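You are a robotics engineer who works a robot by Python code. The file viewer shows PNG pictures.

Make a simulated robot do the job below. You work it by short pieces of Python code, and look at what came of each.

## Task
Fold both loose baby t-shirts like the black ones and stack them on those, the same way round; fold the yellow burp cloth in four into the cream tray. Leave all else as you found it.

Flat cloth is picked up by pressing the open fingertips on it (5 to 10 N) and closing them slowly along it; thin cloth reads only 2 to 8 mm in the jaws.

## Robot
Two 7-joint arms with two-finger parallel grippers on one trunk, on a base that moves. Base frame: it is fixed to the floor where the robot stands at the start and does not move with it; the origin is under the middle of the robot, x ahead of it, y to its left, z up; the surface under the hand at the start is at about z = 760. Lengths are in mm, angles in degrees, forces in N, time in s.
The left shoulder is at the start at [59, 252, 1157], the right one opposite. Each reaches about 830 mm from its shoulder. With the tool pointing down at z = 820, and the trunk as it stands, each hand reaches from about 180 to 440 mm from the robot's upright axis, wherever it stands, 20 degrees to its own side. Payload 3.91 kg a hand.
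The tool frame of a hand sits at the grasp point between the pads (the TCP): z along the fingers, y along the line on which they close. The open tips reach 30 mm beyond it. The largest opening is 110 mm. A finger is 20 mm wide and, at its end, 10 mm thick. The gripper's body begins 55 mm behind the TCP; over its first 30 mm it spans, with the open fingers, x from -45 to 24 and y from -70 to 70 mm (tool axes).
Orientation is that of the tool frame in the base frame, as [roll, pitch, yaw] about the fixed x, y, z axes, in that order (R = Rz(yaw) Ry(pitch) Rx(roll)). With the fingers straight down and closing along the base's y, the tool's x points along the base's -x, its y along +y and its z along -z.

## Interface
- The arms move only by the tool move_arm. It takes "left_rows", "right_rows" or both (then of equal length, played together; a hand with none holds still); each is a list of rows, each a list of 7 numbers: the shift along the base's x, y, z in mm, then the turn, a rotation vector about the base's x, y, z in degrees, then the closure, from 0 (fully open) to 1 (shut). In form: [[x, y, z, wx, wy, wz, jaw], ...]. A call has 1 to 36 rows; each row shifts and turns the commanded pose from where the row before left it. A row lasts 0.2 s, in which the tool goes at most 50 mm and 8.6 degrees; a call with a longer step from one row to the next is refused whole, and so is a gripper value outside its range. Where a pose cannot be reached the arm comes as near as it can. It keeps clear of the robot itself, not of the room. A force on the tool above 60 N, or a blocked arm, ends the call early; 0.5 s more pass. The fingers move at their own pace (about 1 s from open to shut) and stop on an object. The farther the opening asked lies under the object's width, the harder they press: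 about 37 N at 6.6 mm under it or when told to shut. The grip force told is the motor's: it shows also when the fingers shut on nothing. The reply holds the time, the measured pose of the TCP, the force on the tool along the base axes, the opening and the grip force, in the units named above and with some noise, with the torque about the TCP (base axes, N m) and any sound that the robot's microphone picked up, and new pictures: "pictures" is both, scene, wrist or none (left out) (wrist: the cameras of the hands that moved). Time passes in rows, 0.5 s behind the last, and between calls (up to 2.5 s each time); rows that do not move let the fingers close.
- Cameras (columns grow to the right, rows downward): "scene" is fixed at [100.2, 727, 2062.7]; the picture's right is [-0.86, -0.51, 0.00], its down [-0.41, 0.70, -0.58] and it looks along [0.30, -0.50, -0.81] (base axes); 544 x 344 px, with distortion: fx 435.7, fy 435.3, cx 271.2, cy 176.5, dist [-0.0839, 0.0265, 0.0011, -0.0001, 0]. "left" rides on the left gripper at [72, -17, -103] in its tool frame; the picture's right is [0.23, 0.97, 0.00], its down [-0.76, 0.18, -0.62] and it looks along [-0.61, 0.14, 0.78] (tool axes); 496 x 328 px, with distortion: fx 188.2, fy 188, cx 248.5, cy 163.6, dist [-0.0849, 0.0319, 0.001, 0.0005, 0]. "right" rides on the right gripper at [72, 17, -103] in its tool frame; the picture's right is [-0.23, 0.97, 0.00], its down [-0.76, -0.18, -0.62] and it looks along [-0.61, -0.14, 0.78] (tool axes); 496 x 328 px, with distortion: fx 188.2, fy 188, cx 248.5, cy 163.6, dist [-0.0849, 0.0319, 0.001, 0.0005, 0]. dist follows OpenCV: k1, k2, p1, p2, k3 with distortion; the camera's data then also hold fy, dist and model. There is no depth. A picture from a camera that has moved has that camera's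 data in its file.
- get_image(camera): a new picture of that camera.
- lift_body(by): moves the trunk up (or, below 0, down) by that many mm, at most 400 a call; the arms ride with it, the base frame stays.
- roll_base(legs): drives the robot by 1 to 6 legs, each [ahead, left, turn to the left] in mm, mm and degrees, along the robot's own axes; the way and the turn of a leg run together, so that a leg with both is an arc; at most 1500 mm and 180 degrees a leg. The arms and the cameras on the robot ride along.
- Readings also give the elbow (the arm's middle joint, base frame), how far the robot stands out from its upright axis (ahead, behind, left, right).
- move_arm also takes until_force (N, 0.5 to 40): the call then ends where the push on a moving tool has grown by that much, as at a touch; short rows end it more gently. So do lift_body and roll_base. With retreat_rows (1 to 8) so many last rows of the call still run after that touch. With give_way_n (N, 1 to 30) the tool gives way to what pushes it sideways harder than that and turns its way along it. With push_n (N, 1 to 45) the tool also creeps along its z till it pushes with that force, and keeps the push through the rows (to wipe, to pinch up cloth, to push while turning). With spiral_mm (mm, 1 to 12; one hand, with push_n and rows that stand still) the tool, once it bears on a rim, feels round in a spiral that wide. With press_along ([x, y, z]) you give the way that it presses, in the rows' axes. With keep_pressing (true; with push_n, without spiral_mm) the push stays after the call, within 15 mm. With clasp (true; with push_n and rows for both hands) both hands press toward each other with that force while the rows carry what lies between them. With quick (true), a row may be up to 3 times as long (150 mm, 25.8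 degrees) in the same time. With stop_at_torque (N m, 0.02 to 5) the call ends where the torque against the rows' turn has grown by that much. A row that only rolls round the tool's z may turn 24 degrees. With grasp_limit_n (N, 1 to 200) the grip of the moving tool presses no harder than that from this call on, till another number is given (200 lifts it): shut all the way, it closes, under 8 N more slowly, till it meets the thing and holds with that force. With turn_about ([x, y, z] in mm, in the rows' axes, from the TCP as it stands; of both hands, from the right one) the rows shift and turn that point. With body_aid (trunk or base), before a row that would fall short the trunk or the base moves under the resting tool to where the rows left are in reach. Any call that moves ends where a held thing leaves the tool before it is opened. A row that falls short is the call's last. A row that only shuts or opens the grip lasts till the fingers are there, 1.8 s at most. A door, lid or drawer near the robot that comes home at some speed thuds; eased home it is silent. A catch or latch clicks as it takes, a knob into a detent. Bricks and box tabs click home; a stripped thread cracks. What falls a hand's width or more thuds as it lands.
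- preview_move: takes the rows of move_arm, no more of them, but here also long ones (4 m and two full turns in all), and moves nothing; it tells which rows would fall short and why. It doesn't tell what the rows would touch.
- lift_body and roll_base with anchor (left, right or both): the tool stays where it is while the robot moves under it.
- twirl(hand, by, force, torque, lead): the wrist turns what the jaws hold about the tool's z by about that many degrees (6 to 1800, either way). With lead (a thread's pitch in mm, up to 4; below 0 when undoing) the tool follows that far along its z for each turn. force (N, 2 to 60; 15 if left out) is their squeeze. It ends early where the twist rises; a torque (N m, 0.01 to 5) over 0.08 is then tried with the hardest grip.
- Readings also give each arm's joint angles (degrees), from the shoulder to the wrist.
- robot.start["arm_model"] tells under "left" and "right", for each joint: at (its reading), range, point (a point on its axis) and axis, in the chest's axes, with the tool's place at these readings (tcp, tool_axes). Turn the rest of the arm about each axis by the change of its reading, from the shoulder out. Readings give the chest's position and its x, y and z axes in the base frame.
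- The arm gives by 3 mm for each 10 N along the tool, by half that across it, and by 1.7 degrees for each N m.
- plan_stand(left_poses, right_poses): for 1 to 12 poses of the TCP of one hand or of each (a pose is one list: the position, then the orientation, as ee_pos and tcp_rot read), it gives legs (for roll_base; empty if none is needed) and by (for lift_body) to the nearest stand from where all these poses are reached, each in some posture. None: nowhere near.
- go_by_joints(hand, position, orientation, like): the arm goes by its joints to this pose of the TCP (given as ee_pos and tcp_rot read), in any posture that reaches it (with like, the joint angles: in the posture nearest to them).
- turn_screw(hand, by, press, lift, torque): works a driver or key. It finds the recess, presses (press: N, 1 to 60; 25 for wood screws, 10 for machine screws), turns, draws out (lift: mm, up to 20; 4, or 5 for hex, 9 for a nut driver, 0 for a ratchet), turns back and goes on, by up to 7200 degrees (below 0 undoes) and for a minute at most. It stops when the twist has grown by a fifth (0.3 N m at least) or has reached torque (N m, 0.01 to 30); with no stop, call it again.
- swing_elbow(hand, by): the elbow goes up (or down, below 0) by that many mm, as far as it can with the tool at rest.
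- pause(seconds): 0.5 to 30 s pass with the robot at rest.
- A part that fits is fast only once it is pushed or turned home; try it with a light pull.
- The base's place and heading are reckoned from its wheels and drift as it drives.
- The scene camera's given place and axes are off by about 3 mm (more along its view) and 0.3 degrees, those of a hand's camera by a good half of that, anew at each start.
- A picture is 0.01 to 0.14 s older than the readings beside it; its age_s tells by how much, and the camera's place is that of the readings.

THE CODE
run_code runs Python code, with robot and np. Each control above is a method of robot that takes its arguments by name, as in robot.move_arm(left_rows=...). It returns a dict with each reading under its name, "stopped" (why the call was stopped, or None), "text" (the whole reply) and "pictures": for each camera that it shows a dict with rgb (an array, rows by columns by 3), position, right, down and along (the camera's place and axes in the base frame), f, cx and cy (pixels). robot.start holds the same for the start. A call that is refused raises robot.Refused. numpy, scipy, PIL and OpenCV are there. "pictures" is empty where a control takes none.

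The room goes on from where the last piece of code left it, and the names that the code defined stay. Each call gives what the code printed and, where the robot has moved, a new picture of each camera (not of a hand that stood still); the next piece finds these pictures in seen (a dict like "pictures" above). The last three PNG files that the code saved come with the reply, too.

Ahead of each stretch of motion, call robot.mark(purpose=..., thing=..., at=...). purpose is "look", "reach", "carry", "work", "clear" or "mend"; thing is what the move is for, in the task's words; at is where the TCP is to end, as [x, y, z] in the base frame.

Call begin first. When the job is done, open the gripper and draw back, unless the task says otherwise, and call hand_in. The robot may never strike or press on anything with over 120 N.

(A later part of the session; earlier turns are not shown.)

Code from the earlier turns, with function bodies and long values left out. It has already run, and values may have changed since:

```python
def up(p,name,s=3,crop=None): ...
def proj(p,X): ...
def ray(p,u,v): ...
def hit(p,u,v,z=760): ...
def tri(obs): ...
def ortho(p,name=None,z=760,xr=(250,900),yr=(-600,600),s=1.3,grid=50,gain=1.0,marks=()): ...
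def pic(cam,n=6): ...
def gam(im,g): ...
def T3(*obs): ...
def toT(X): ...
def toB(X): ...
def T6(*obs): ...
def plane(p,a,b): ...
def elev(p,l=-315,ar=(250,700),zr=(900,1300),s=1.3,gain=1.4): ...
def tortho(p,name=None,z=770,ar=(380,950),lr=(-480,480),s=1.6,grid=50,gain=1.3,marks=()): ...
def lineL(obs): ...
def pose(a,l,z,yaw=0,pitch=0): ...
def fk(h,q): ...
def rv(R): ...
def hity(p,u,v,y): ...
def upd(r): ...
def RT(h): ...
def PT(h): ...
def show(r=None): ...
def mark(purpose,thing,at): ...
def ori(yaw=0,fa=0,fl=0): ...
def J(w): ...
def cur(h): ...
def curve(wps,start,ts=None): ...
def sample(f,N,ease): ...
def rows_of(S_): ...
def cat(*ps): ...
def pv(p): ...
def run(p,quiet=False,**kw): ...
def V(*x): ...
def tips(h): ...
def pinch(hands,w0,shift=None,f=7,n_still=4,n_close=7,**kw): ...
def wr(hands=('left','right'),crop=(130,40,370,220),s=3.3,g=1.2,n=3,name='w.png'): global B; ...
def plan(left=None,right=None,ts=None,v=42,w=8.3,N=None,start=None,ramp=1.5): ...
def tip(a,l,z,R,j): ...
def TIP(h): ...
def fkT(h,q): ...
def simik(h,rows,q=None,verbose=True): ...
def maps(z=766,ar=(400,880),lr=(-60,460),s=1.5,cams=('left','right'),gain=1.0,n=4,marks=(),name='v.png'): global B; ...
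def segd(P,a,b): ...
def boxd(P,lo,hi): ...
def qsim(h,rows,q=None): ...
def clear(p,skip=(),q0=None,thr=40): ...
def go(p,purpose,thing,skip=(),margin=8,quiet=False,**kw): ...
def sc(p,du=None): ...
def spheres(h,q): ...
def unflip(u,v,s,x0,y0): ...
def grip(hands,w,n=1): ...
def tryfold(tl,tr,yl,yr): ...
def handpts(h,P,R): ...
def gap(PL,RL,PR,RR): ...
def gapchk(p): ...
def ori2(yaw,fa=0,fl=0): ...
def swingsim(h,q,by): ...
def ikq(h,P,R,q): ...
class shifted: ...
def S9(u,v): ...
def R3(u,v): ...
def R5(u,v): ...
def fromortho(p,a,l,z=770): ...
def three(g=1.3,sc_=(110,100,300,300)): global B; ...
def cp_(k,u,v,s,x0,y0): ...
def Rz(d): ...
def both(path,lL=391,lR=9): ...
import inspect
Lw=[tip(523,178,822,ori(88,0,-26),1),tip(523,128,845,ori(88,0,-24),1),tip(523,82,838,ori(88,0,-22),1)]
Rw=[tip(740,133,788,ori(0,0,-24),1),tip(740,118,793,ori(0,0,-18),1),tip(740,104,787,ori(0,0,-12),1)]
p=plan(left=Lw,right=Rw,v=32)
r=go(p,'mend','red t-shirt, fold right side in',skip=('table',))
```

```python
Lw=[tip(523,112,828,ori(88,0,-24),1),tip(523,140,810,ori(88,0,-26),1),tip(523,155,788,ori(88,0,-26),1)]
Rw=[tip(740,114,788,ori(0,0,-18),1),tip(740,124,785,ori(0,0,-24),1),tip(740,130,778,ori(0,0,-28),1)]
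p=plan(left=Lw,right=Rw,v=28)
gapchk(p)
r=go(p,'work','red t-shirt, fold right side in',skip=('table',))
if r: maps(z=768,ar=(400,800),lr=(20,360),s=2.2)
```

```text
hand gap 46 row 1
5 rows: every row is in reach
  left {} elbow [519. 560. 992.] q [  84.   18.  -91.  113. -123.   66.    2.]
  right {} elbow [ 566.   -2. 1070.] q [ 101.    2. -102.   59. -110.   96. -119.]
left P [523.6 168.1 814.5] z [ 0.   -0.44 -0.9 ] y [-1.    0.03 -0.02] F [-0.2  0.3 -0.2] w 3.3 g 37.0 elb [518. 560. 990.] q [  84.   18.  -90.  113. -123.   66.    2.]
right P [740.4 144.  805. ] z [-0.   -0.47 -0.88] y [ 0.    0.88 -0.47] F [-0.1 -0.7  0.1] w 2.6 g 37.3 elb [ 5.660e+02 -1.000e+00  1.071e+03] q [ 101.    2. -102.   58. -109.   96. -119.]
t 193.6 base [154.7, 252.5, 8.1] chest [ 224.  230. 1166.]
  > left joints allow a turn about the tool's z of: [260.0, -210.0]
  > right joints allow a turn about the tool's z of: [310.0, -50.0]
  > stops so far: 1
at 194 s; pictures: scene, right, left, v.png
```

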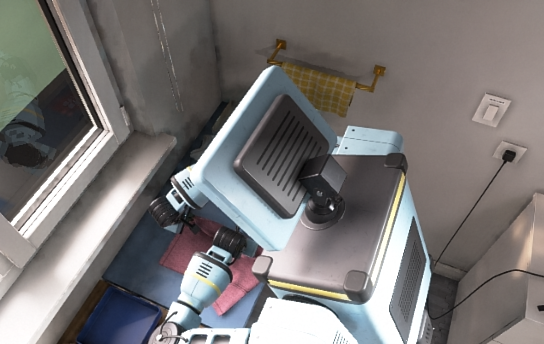

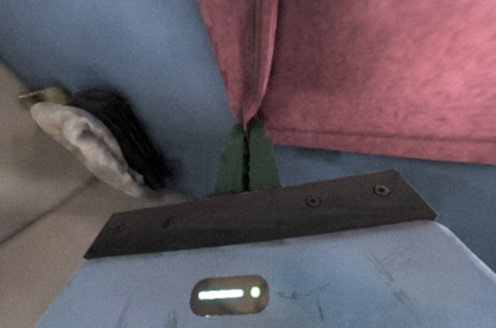

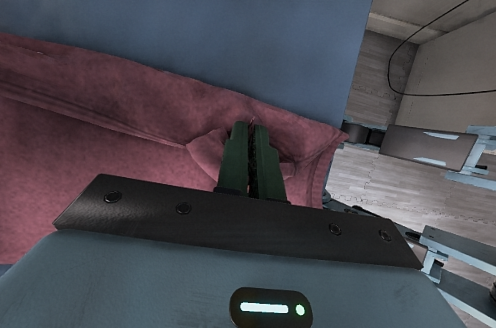

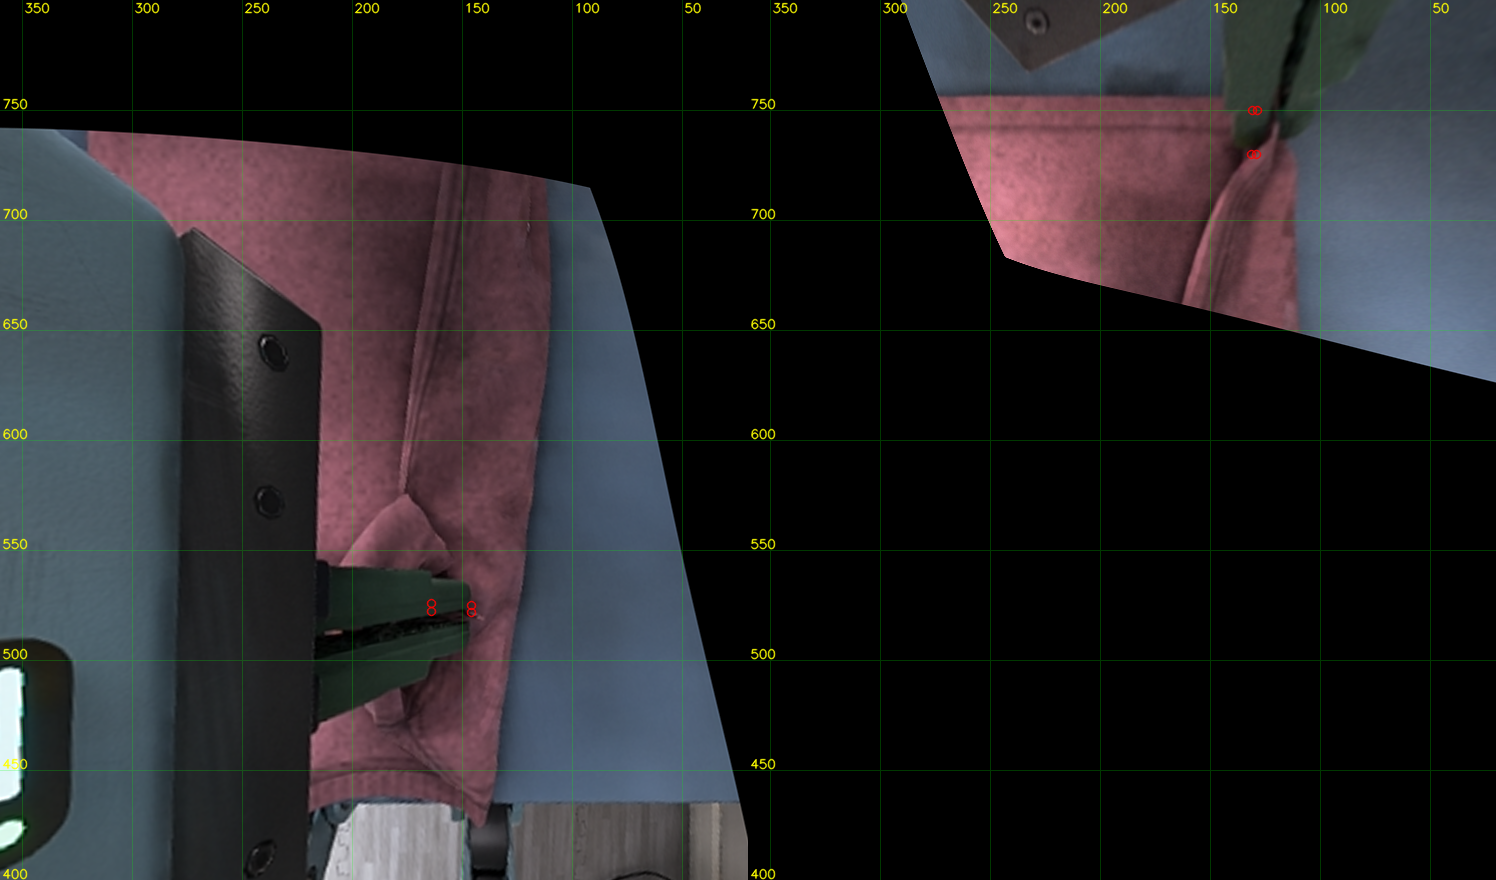

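```python
p1=plan(left=[tip(523,153,787,ori(88,0,-26),1),tip(523,153,788,ori(88,0,-26),J(14)),tip(523,153,790,ori(88,0,-26),J(28)),tip(523,158,812,ori(88,0,-24),J(34))],
        right=[tip(740,137,778,ori(0,0,-28),1),tip(740,139,779,ori(0,0,-28),J(12)),tip(740,146,781,ori(0,0,-28),J(22)),tip(740,160,798,ori(0,0,-26),J(24))],N=5,ramp=0)
st={'left':tip(523,158,812,ori(88,0,-24),J(34)),'right':tip(740,160,798,ori(0,0,-26),J(24))}
p2=plan(left=[tip(520,215,860,ori(70,0,-20),J(42)),tip(560,330,880,ori(40,0,-14),J(42)),tip(670,345,870,ori(15,0,-10),J(42)),tip(735,310,840,ori(0,0,-7),J(42))],
        right=[tip(725,130,850,ori(0,0,-12),J(42)),tip(620,90,880,ori(-8,0,0),J(42)),tip(525,170,880,ori(-18,0,3),J(42)),tip(520,315,860,ori(-26,0,3),J(42))],start=st)
p=cat(p1,p2); gapchk(p); pv(p); clear(p,('table',))
```

```text
hand gap 43 row 17
19 rows: every row is in reach
  left {} elbow [ 553.  583. 1101.] q [ 105.   22.  -92.   81.  -95.   77. -121.]
  right {'cloth': (39, 'elbow', 12)} elbow [ 5.640e+02 -1.000e+00  1.063e+03] q [  98.    2.  -89.  106. -107.   92.  -51.]
at 194 s; pictures: scene
```

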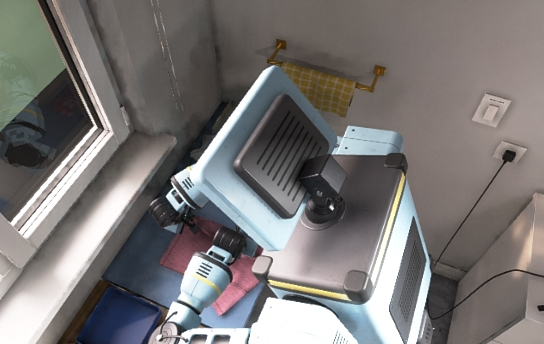

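```python
mark('clear','red t-shirt',V(523,170,838)); r=run(p1,quiet=True)
r=go(p2,'reach','red t-shirt, left hem corner and cuff',skip=('table',))
if r: maps(z=765,ar=(400,820),lr=(60,500),s=1.9)
```

```text
14 rows: every row is in reach
  left {} elbow [ 554.  583. 1103.] q [ 105.   22.  -93.   81.  -94.   76. -121.]
  right {'cloth': (39, 'elbow', 7)} elbow [ 5.640e+02 -1.000e+00  1.064e+03] q [  98.    2.  -89.  106. -107.   92.  -50.]
left P [735.2 314.1 869.5] z [-0.   -0.12 -0.99] y [-0.    0.99 -0.12] F [0. 1. 0.] w 42.2 g 0.0 elb [ 553.  583. 1098.] q [ 104.   22.  -91.   81.  -95.   78. -122.]
right P [519.2 313.2 889.7] z [ 0.    0.05 -1.  ] y [0.44 0.9  0.05] F [-0.3 -0.4  0.2] w 41.8 g 0.0 elb [ 563.   -2. 1060.] q [  98.    2.  -89.  106. -107.   92.  -51.]
t 198.4 base [154.7, 252.5, 8.1] chest [ 224.  230. 1166.]
  > left joints allow a turn about the tool's z of: [50.0, -290.0]
  > right joints allow a turn about the tool's z of: [230.0, -120.0]
  > stops so far: 1
at 198 s; pictures: scene, right, left, v.png
```

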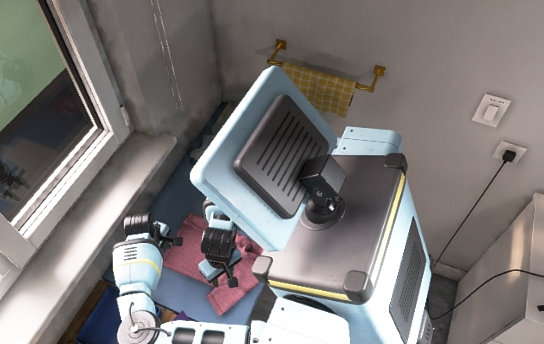

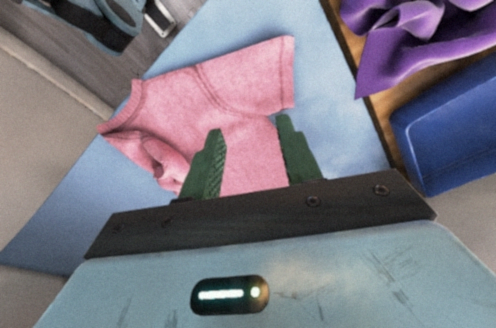

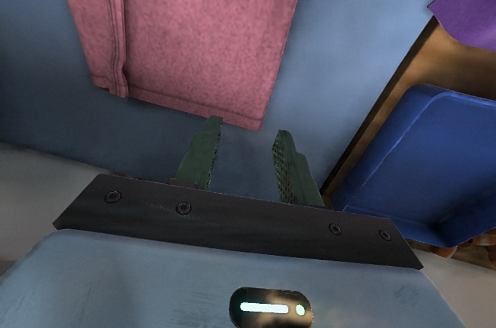

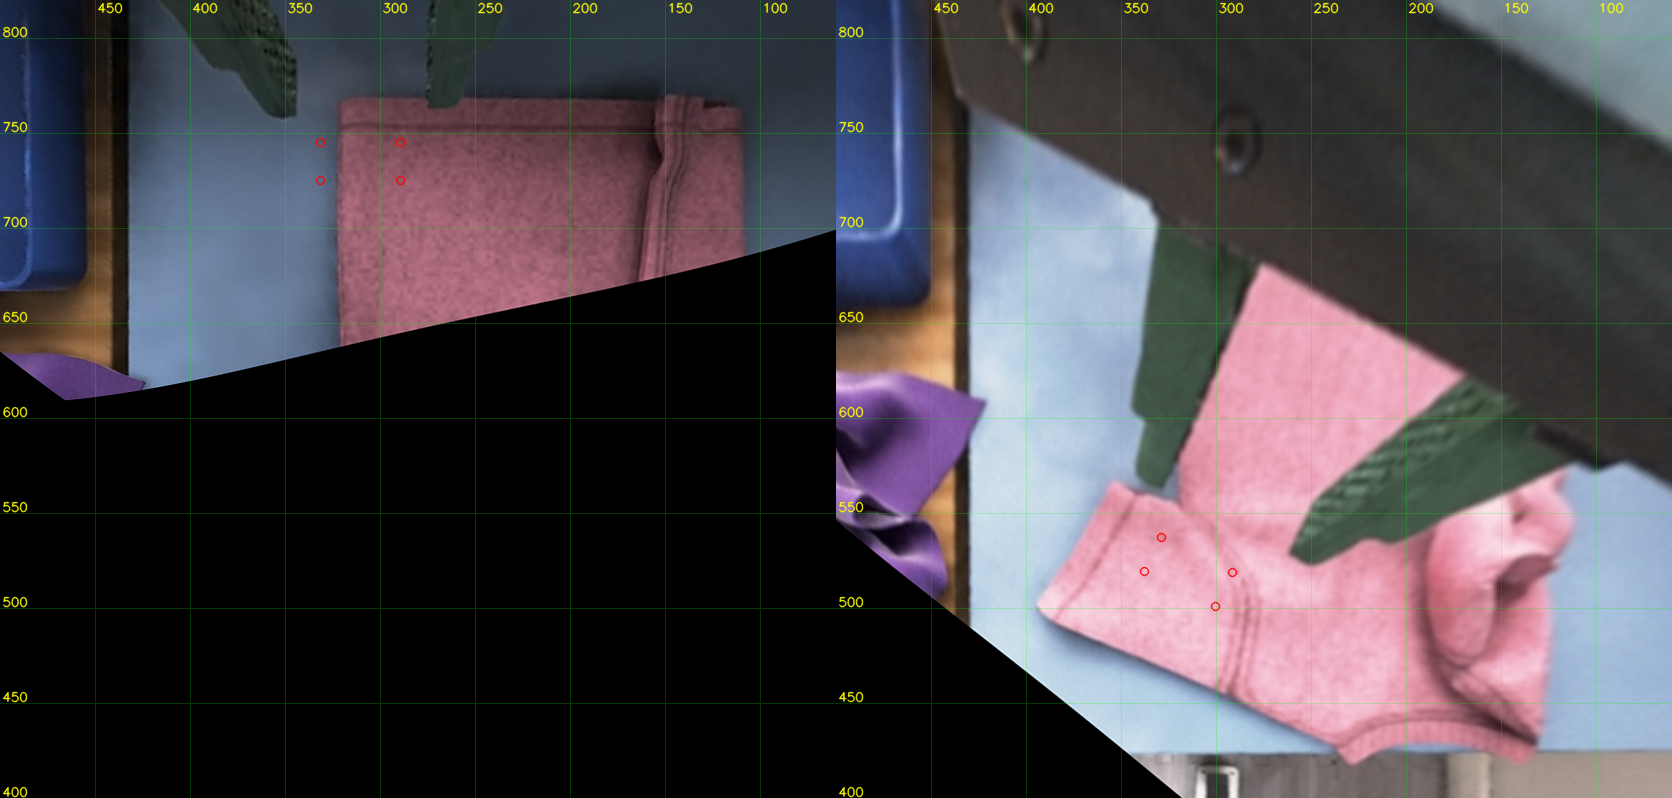

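```python
pr=pic('right',10); up(pr,'a.png',s=9,crop=(90,100,210,210))
ps=pic('scene',6); up(ps,'b.png',s=8,crop=(150,190,290,325))
print(toT(pr['position']))
```

```text
[460.63031654 354.49272416 995.1       ]
at 198 s; pictures: a.png, b.png
```

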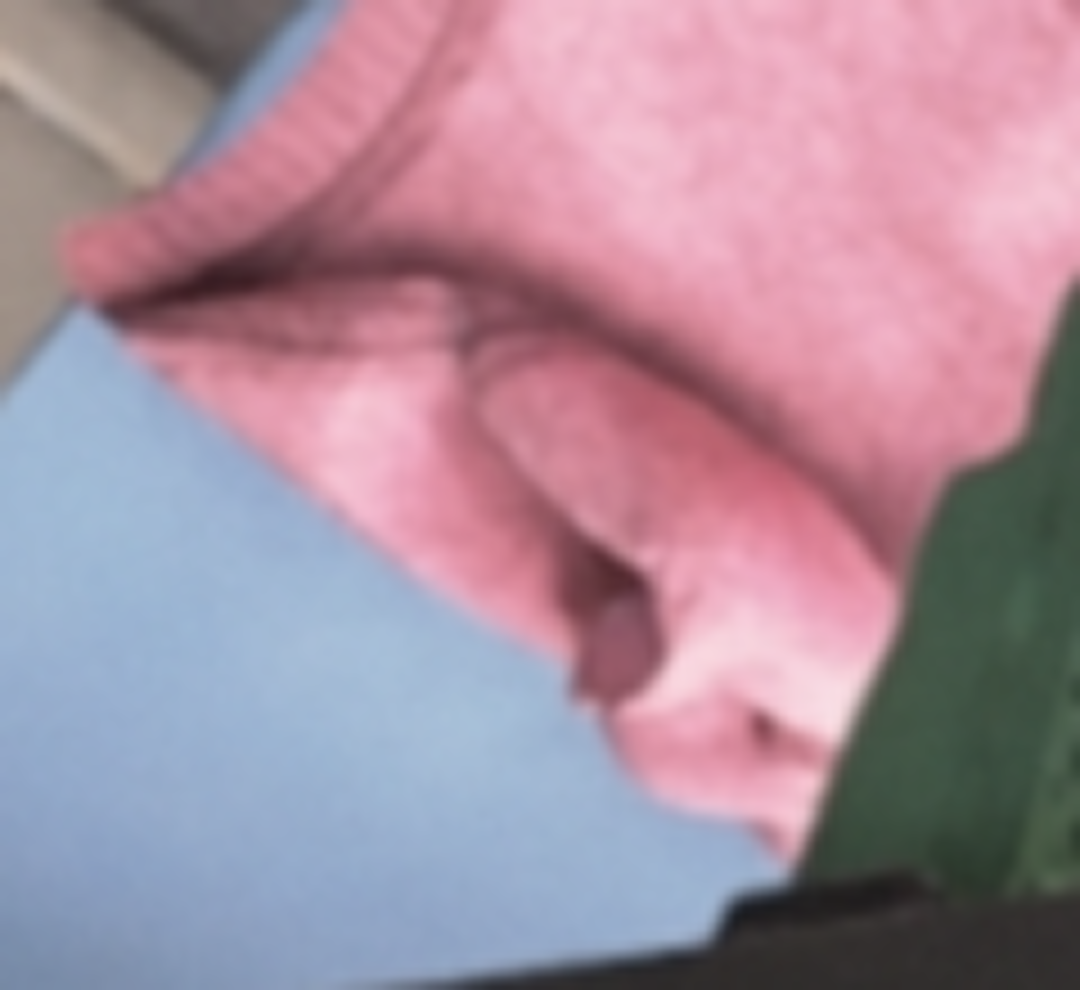

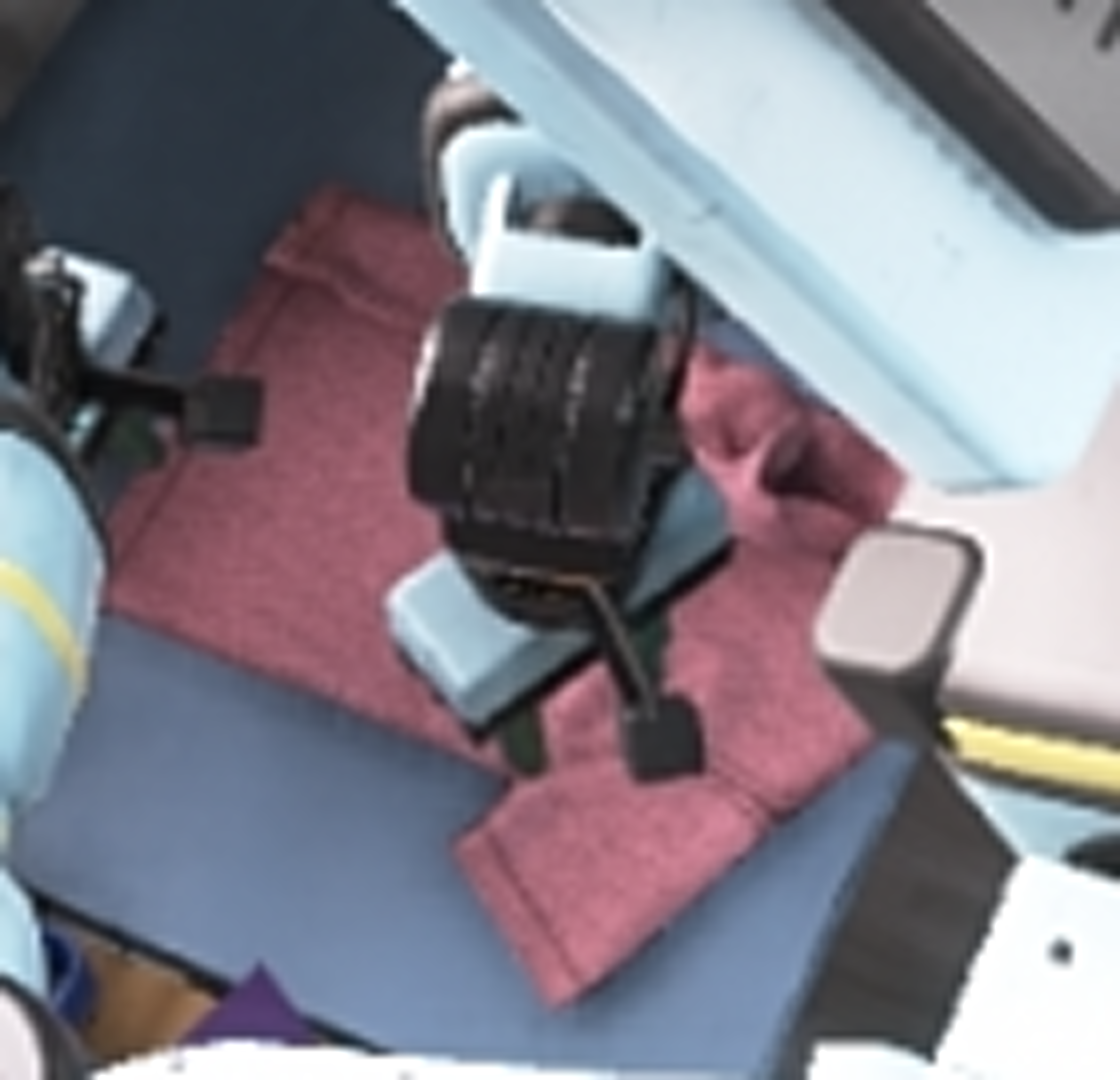

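```python
S=sc(ps)
for nm,(a,b) in {'hole':((620,650),(785,460)),'tip':((575,690),(805,435)),'dimple':((762,728),(735,445)),'cuff corner L':(None,None)}.items():
    if a is None: continue
    X,e=tri([(pr,a[0]/9+90,a[1]/9+100),(S,b[0]/8+150,b[1]/8+190)]); print(nm,toT(X).round(),e)
# check on the flat left cuff corners
print(toT(tri([(pr,294,37),(S,560/8+150,1005/8+190)])[0]).round(), toT(tri([(pr,294,107),(S,455/8+150,852/8+190)])[0]).round())
```

```text
hole [516. 154. 783.] [1.1, 1.1]
tip [515. 139. 781.] [2.5, 2.5]
dimple [540. 155. 781.] [3.2, 3.2]
[498. 391. 786.] [560. 354. 784.]
at 198 s; pictures: none, as the robot has not moved
```

```python
p=plan(left=[tip(744,312,810,ori(0,0,-7),J(42)),tip(747,311,775,ori(0,0,-7),J(42))],
       right=[tip(522,220,850,ori(-12,0,3),J(44)),tip(525,142,815,ori(0,0,5),J(44))])
gapchk(p)
r=go(p,'mend','red t-shirt, curled right sleeve',skip=('table',))
if r:
    pr2=pic('right',10); up(pr2,'a.png',s=6,crop=(160,20,350,200))
    maps(z=778,ar=(400,800),lr=(60,360),s=2.2,cams=('right',))
```

```text
hand gap 55 row 1
6 rows: every row is in reach
  left {} elbow [ 551.  565. 1066.] q [  99.   19.  -93.   72.  -98.   72. -126.]
  right {} elbow [ 520. -184. 1061.] q [  96.   35.  -95.  127. -112.   82.  -86.]
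left P [746.2 314.2 805.3] z [ 0.   -0.12 -0.99] y [ 0.    0.99 -0.12] F [-0.4  0.9 -0.3] w 42.2 g 0.0 elb [ 551.  565. 1065.] q [  99.   19.  -93.   73.  -98.   72. -126.]
right P [525.3 140.2 844.8] z [ 0.    0.09 -1.  ] y [0.   1.   0.09] F [-0.1 -0.4  0.2] w 44.8 g 0.0 elb [ 519. -184. 1060.] q [  96.   35.  -95.  127. -112.   82.  -86.]
t 200.1 base [154.7, 252.5, 8.1] chest [ 224.  231. 1166.]
  > left joints allow a turn about the tool's z of: [40.0, -300.0]
  > right joints allow a turn about the tool's z of: [270.0, -90.0]
  > stops so far: 1
at 200 s; pictures: scene, right, left, a.png, v.png
```

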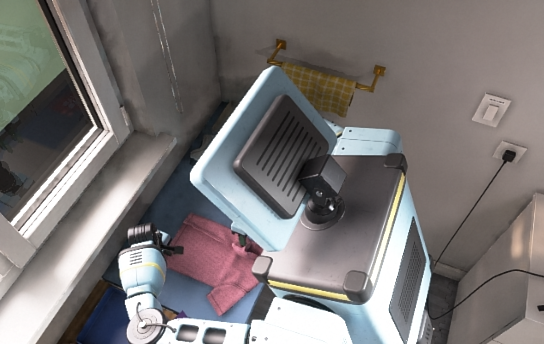

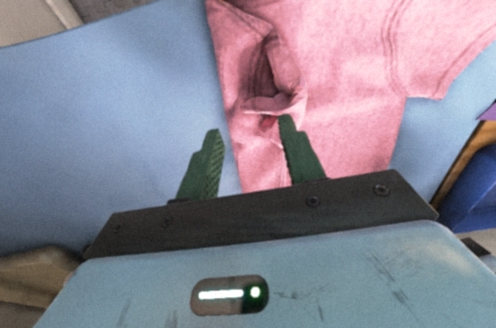

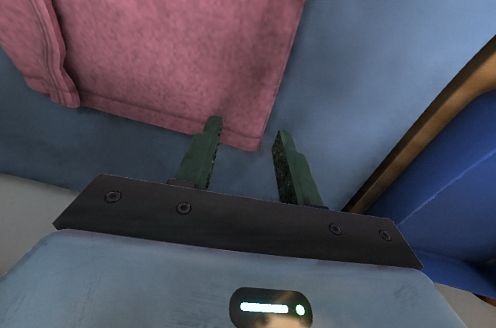

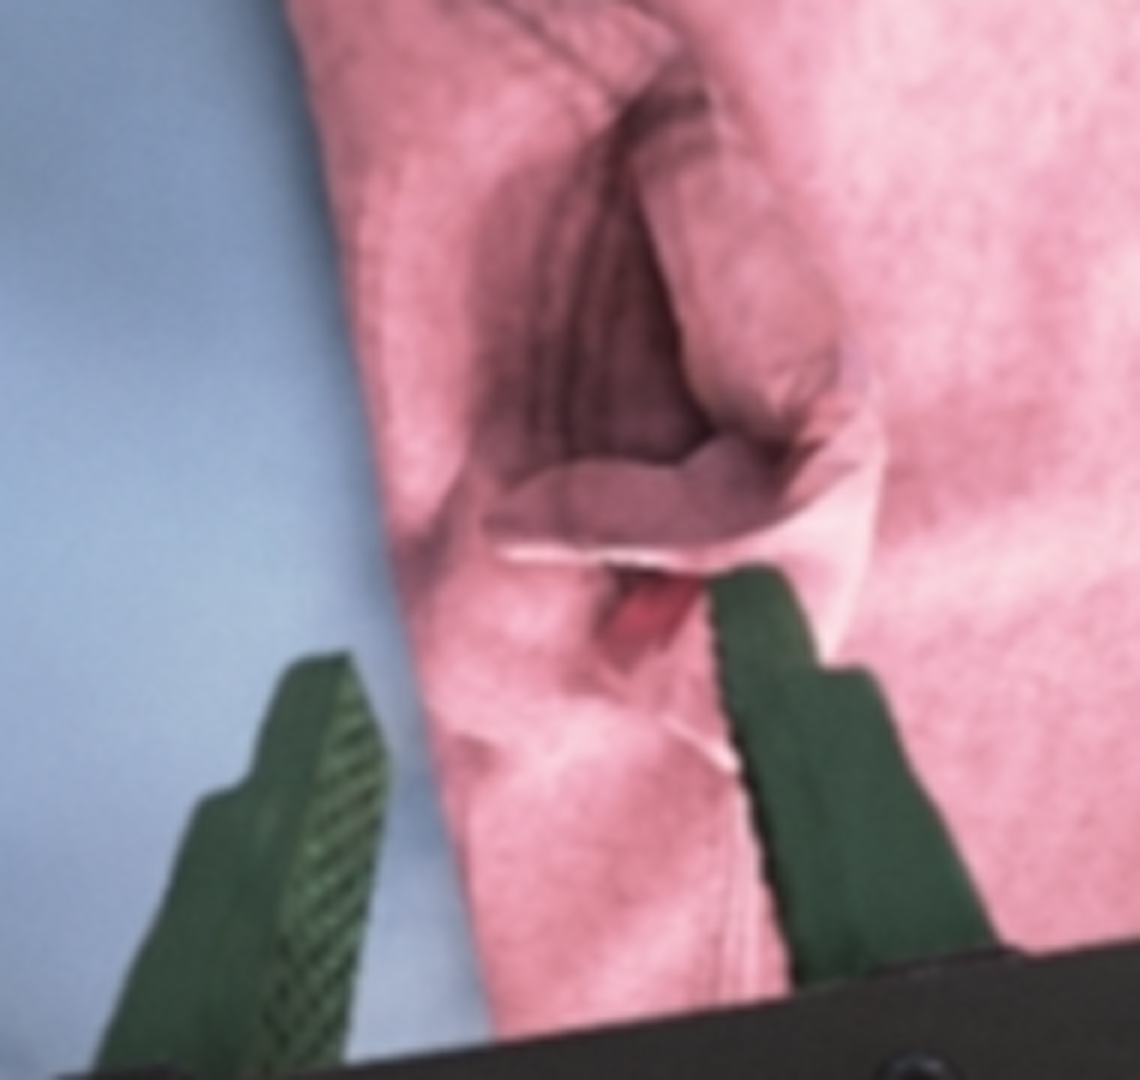

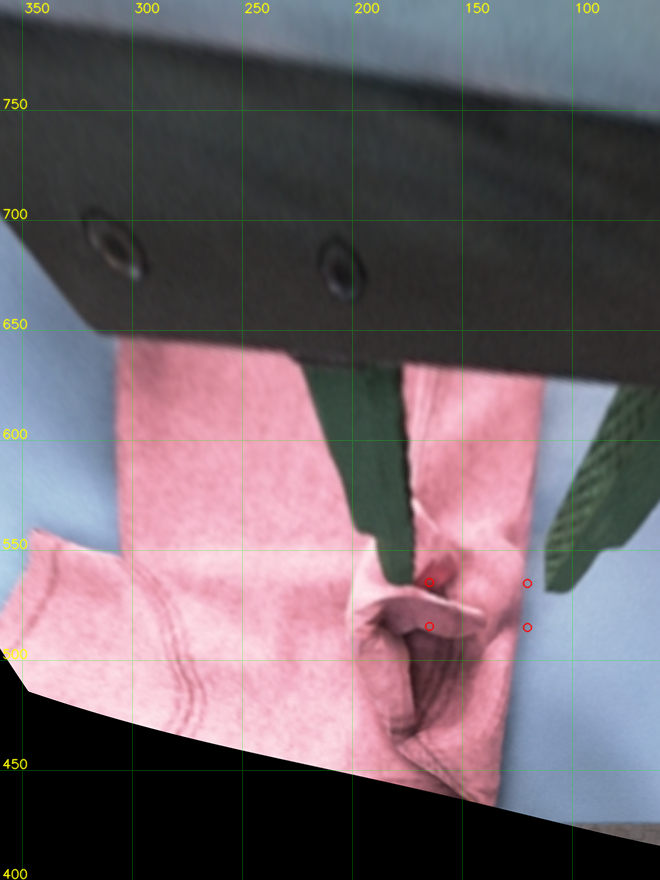

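```python
for nm,(a,b) in {'tip':((575,690),(492,535)),'dimple':((762,728),(640,610)),'fin root':((655,560),(790,440)),'shoulder seam end':((455,295),(690,60))}.items():
    X,e=tri([(pr,a[0]/9+90,a[1]/9+100),(pr2,b[0]/6+160,b[1]/6+20)]); print(nm,toT(X).round(),e)
for yaw in (-90,88):
    p1=plan(right=[tip(519,135,815,ori(yaw,0,38),J(34)),tip(518,160,780,ori(yaw,0,40),J(34))])
    st={'right':tip(518,160,780,ori(yaw,0,40),1)}
    p2=plan(right=[tip(519,180,805,ori(yaw,0,15),1),tip(520,215,808,ori(yaw,0,-15),1),tip(521,240,786,ori(yaw,0,-36),1)],start=st)
    p=cat(p1,p2); print(yaw); gapchk(p); pv(p); clear(p,('table',))
```

```text
tip [517. 141. 783.] [0.0, 0.0]
dimple [538. 160. 784.] [3.2, 3.2]
fin root [508. 184. 797.] [1.2, 1.2]
shoulder seam end [464. 182. 773.] [0.1, 0.1]
-90
  hand gap 57 row 25
25 rows: every row is in reach
  right {'rail': (26, 'elbow', 12), 'cloth': (-41, 'elbow', 12)} elbow [ 535.   66. 1017.] q [  90.  -10. -100.   84. -109.  118.    9.]
88
  hand gap 55 row 23
25 rows: right hand would fall short: row 24 (row 24: the arm would meet the robot's body; short by 7.0 mm and 3.0 degrees; another posture of the arm reaches the last pose; with body_aid the robot looks for a place from which the rows are in reach)
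  right {'rail': (-10, 'elbow', 12), 'cloth': (-41, 'elbow', 12)} elbow [ 552.   91. 1094.] q [ 105.  -15. -116.   84.  -90.  101. -166.]
at 200 s; pictures: scene
```

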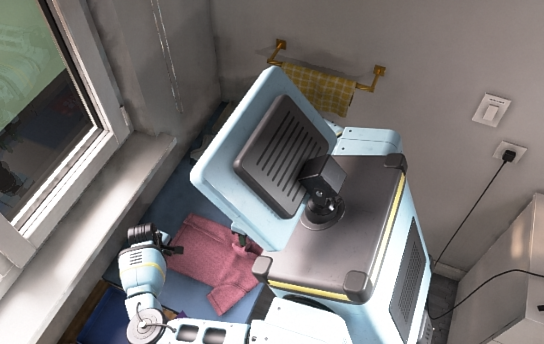

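```python
R0=ori(0,0,5)
p=plan(right=[tip(521,147,795,R0,J(36)),tip(520,149,776,R0,J(36))],v=25)
st={'right':tip(520,149,776,R0,J(36))}
p2=plan(right=[tip(520,152,776,R0,J(18)),tip(520,155,776,R0,1)],start=st,N=5,ramp=0)
p=cat(p,p2,{'right_rows':[[0,0,0,0,0,0,1.]]})
r=go(p,'mend','red t-shirt, curled right sleeve',skip=('table',))
if r: up(pic('right',6),'a.png',s=6,crop=(160,20,350,200))
```

```text
8 rows: every row is in reach
  right {} elbow [ 518. -170. 1037.] q [  92.   32.  -98.  123. -118.   80.  -85.]
left P [746.3 314.3 805.6] z [ 0.   -0.12 -0.99] y [-0.    0.99 -0.12] F [-0.4  0.9 -0.3] w 42.2 g 0.0 elb [ 551.  565. 1066.] q [  99.   19.  -93.   73.  -98.   72. -126.]
right P [519.7 151.7 805.9] z [-0.    0.08 -1.  ] y [-0.    1.    0.08] F [ 0.  -0.4  0.2] w 0.0 g 29.4 elb [ 518. -170. 1036.] q [  92.   32.  -98.  124. -118.   80.  -86.]
t 201.8 base [154.7, 252.5, 8.1] chest [ 224.  230. 1166.]
  > right joints allow a turn about the tool's z of: [280.0, -110.0]
  > stops so far: 1
at 202 s; pictures: scene, right, a.png
```

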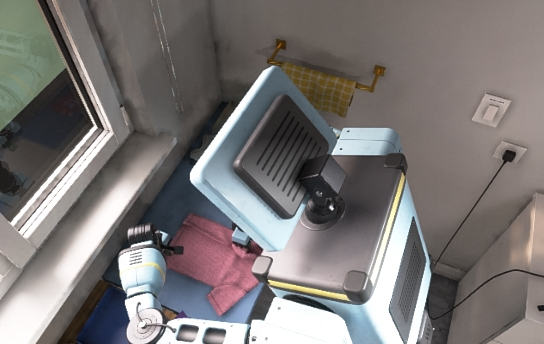

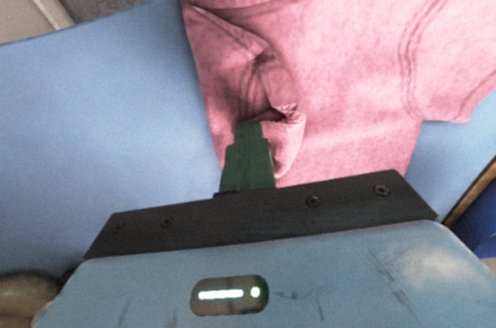

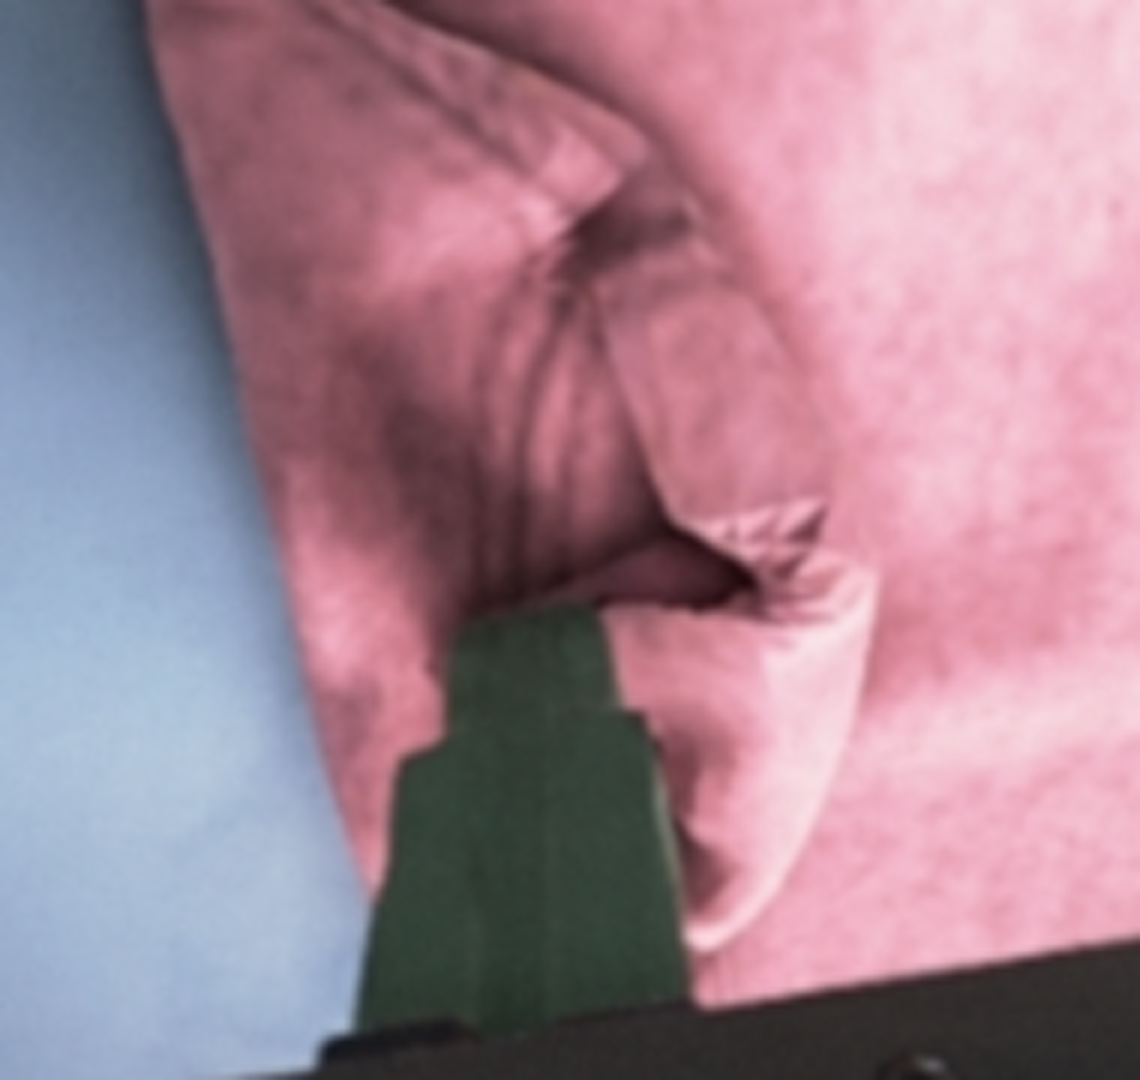

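```python
p=plan(right=[tip(522,175,773,ori(0,0,0),1),tip(525,205,773,ori(0,0,-8),1)],v=15)
r=go(p,'mend','red t-shirt, curled right sleeve',skip=('table',))
if r:
    up(pic('right',6),'a.png',s=5,crop=(120,0,360,200))
    maps(z=772,ar=(400,700),lr=(60,360),s=2.6,cams=('right',))
```

```text
6 rows: every row is in reach
  right {} elbow [ 551.  -69. 1033.] q [  94.   14.  -99.  110. -113.   92.  -80.]
left P [746.3 314.1 805.7] z [ 0.   -0.12 -0.99] y [ 0.    0.99 -0.12] F [-0.3  0.8 -0.4] w 42.2 g 0.0 elb [ 551.  565. 1066.] q [  99.   19.  -93.   73.  -98.   72. -126.]
right P [525.3 209.2 802.3] z [-0.   -0.13 -0.99] y [ 0.    0.99 -0.13] F [-0.3 -0.8  0.2] w 0.0 g 28.4 elb [ 550.  -71. 1033.] q [  93.   14.  -99.  110. -113.   92.  -80.]
t 203.3 base [154.7, 252.5, 8.1] chest [ 224.  230. 1166.]
  > right joints allow a turn about the tool's z of: [260.0, -100.0]
  > stops so far: 1
at 203 s; pictures: scene, right, a.png, v.png
```

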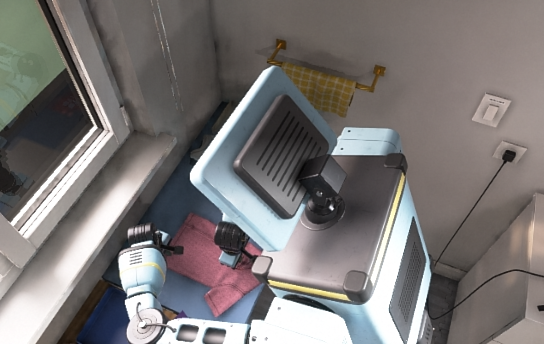

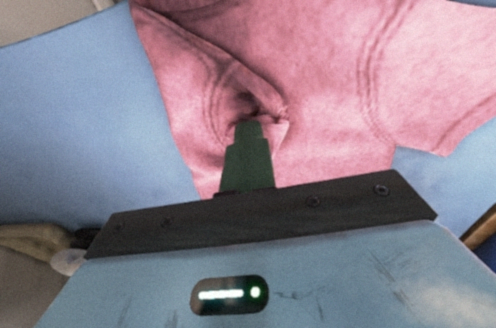

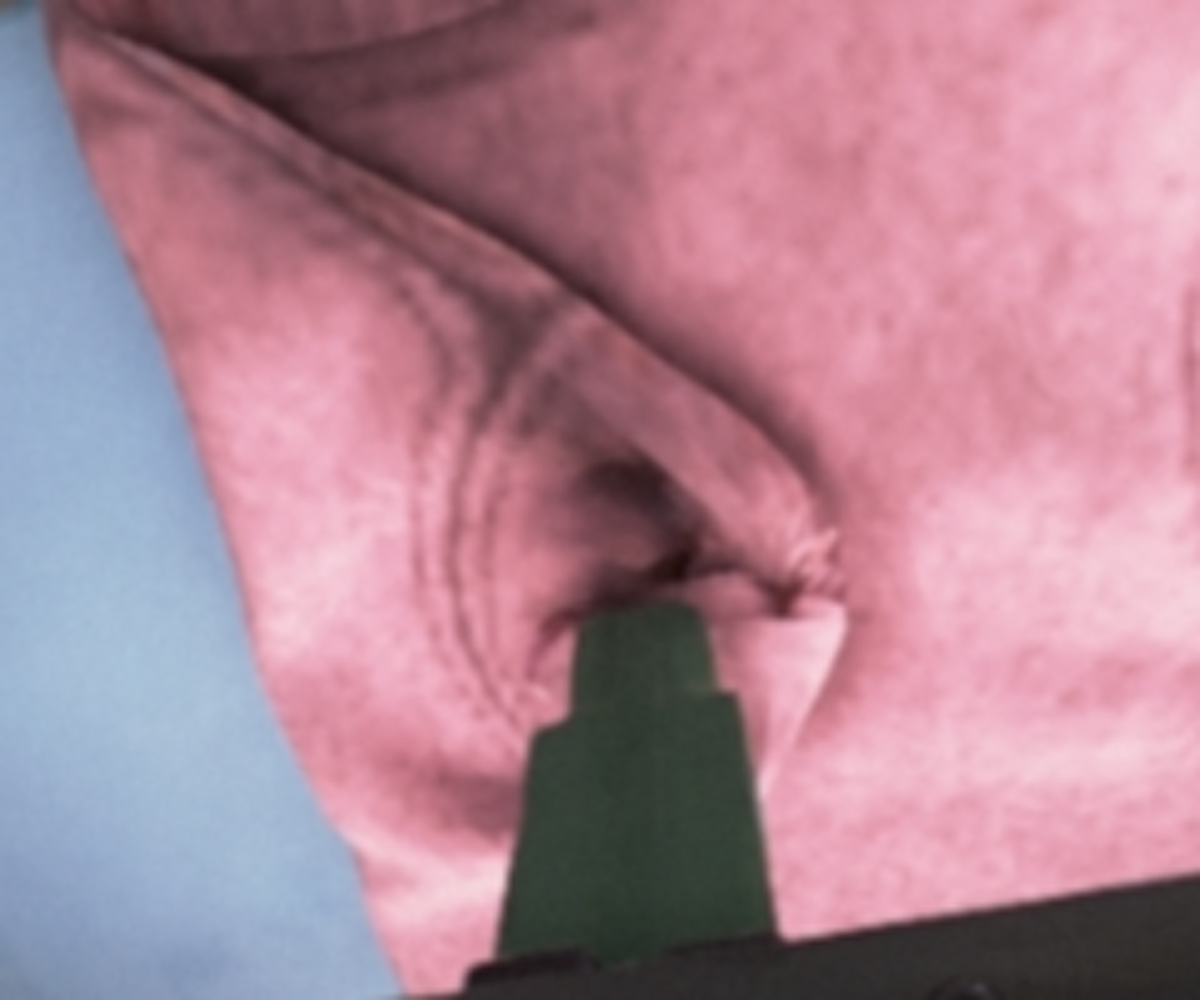

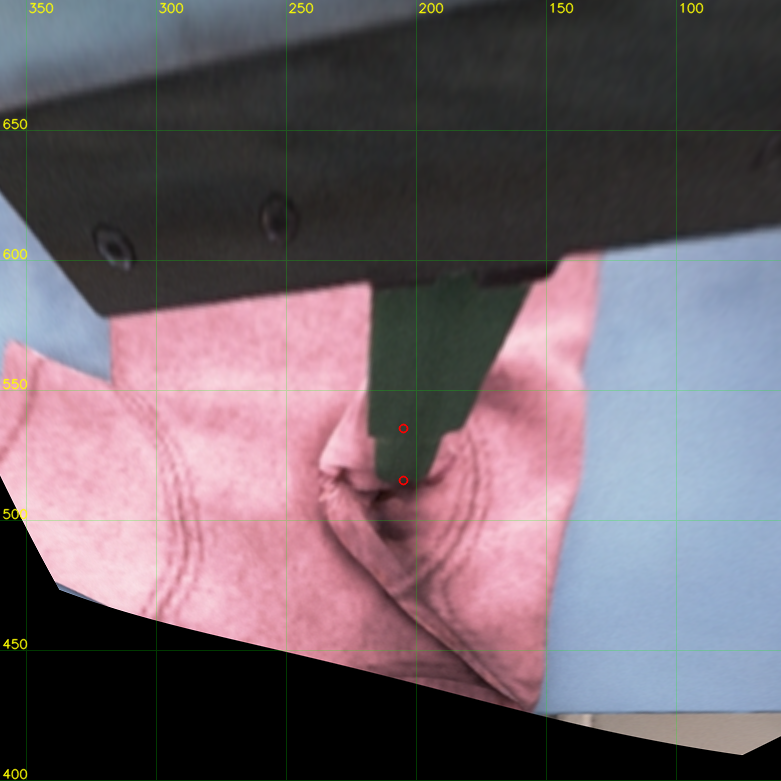

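```python
p=plan(right=[tip(522,203,795,ori(0,0,-5),1),tip(503,190,803,ori(0,0,0),1)],v=25)
r=go(p,'mend','red t-shirt, curled right sleeve',skip=('table',))
if r:
    up(pic('right',6),'a.png',s=5,crop=(120,0,360,200))
    maps(z=770,ar=(400,700),lr=(60,360),s=2.6,cams=('right',))
```

```text
2 rows: every row is in reach
  right {} elbow [ 543. -115. 1040.] q [  94.   22.  -96.  123. -114.   89.  -77.]
left P [746.2 314.3 805.3] z [ 0.   -0.12 -0.99] y [-0.    0.99 -0.12] F [-0.5  0.5 -0.1] w 42.2 g 0.1 elb [ 551.  565. 1065.] q [  99.   19.  -93.   73.  -98.   72. -126.]
right P [502.6 190.4 834. ] z [ 0.  0. -1.] y [-0.  1.  0.] F [-0.  -0.8  0. ] w 0.0 g 28.9 elb [ 542. -116. 1040.] q [  94.   22.  -96.  123. -114.   89.  -78.]
t 204.2 base [154.7, 252.5, 8.1] chest [ 224.  230. 1166.]
  > right joints allow a turn about the tool's z of: [260.0, -100.0]
  > stops so far: 1
at 204 s; pictures: scene, right, a.png, v.png
```

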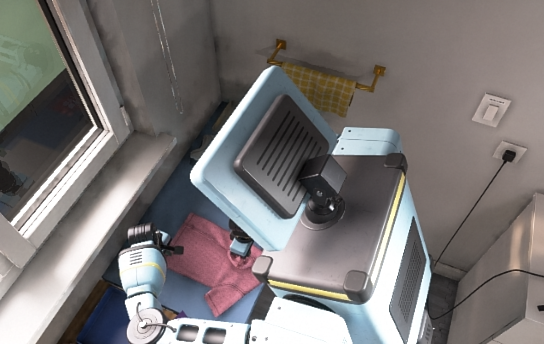

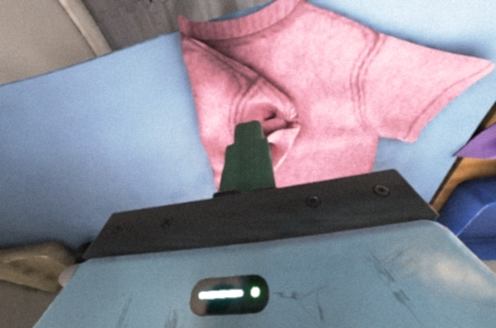

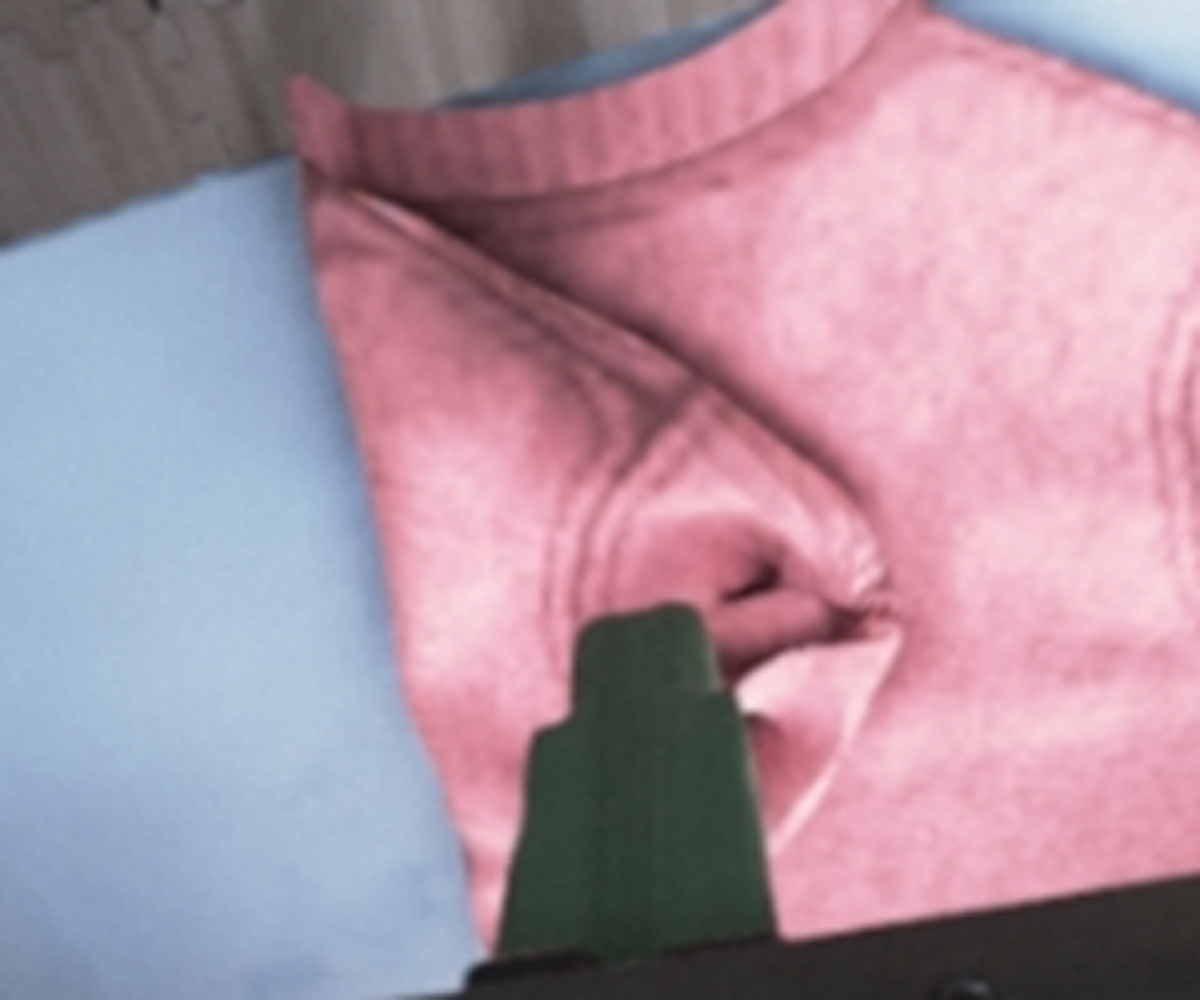

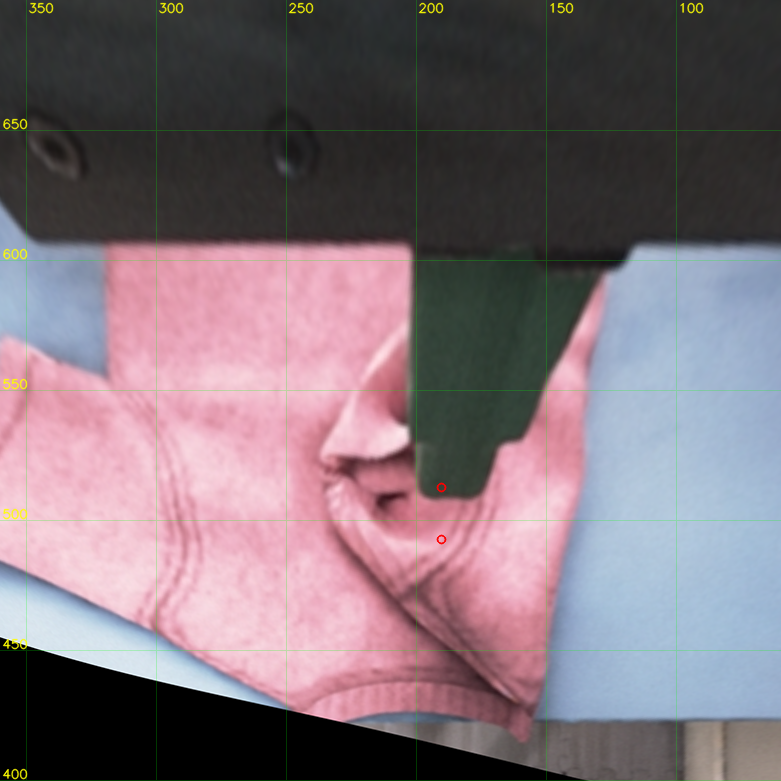

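```python
R1=ori(-20,0,6)
p=plan(right=[tip(500,188,790,R1,1),tip(499,187,767,R1,1)],v=25)
p2=plan(right=[tip(499,187,768.5,R1,J(30)),tip(499,187,770,R1,J(62))],start={'right':tip(499,187,767,R1,1)},N=5,ramp=0)
r=go(cat(p,p2),'mend','red t-shirt, curled right sleeve',skip=('table',))
if r:
    up(pic('right',6),'a.png',s=5,crop=(120,0,360,200))
    maps(z=768,ar=(400,700),lr=(60,360),s=2.6,cams=('right',))
```

```text
10 rows: every row is in reach
  right {} elbow [ 518. -143. 1009.] q [  87.   27.  -95.  123. -122.   83.  -62.]
left P [746.4 314.3 805.4] z [ 0.   -0.12 -0.99] y [-0.    0.99 -0.12] F [-0.3  0.3 -0.3] w 42.2 g 0.0 elb [ 550.  565. 1066.] q [  98.   19.  -93.   73.  -98.   72. -126.]
right P [499.4 183.1 798.7] z [-0.   0.1 -1. ] y [0.34 0.94 0.09] F [-0.  -0.3  0.5] w 61.8 g 0.1 elb [ 519. -143. 1011.] q [  87.   27.  -96.  123. -121.   83.  -62.]
t 216.4 base [154.7, 252.5, 8.1] chest [ 224.  230. 1166.]
  > right joints allow a turn about the tool's z of: [260.0, -140.0]
  > stops so far: 1
at 216 s; pictures: scene, right, a.png, v.png
```

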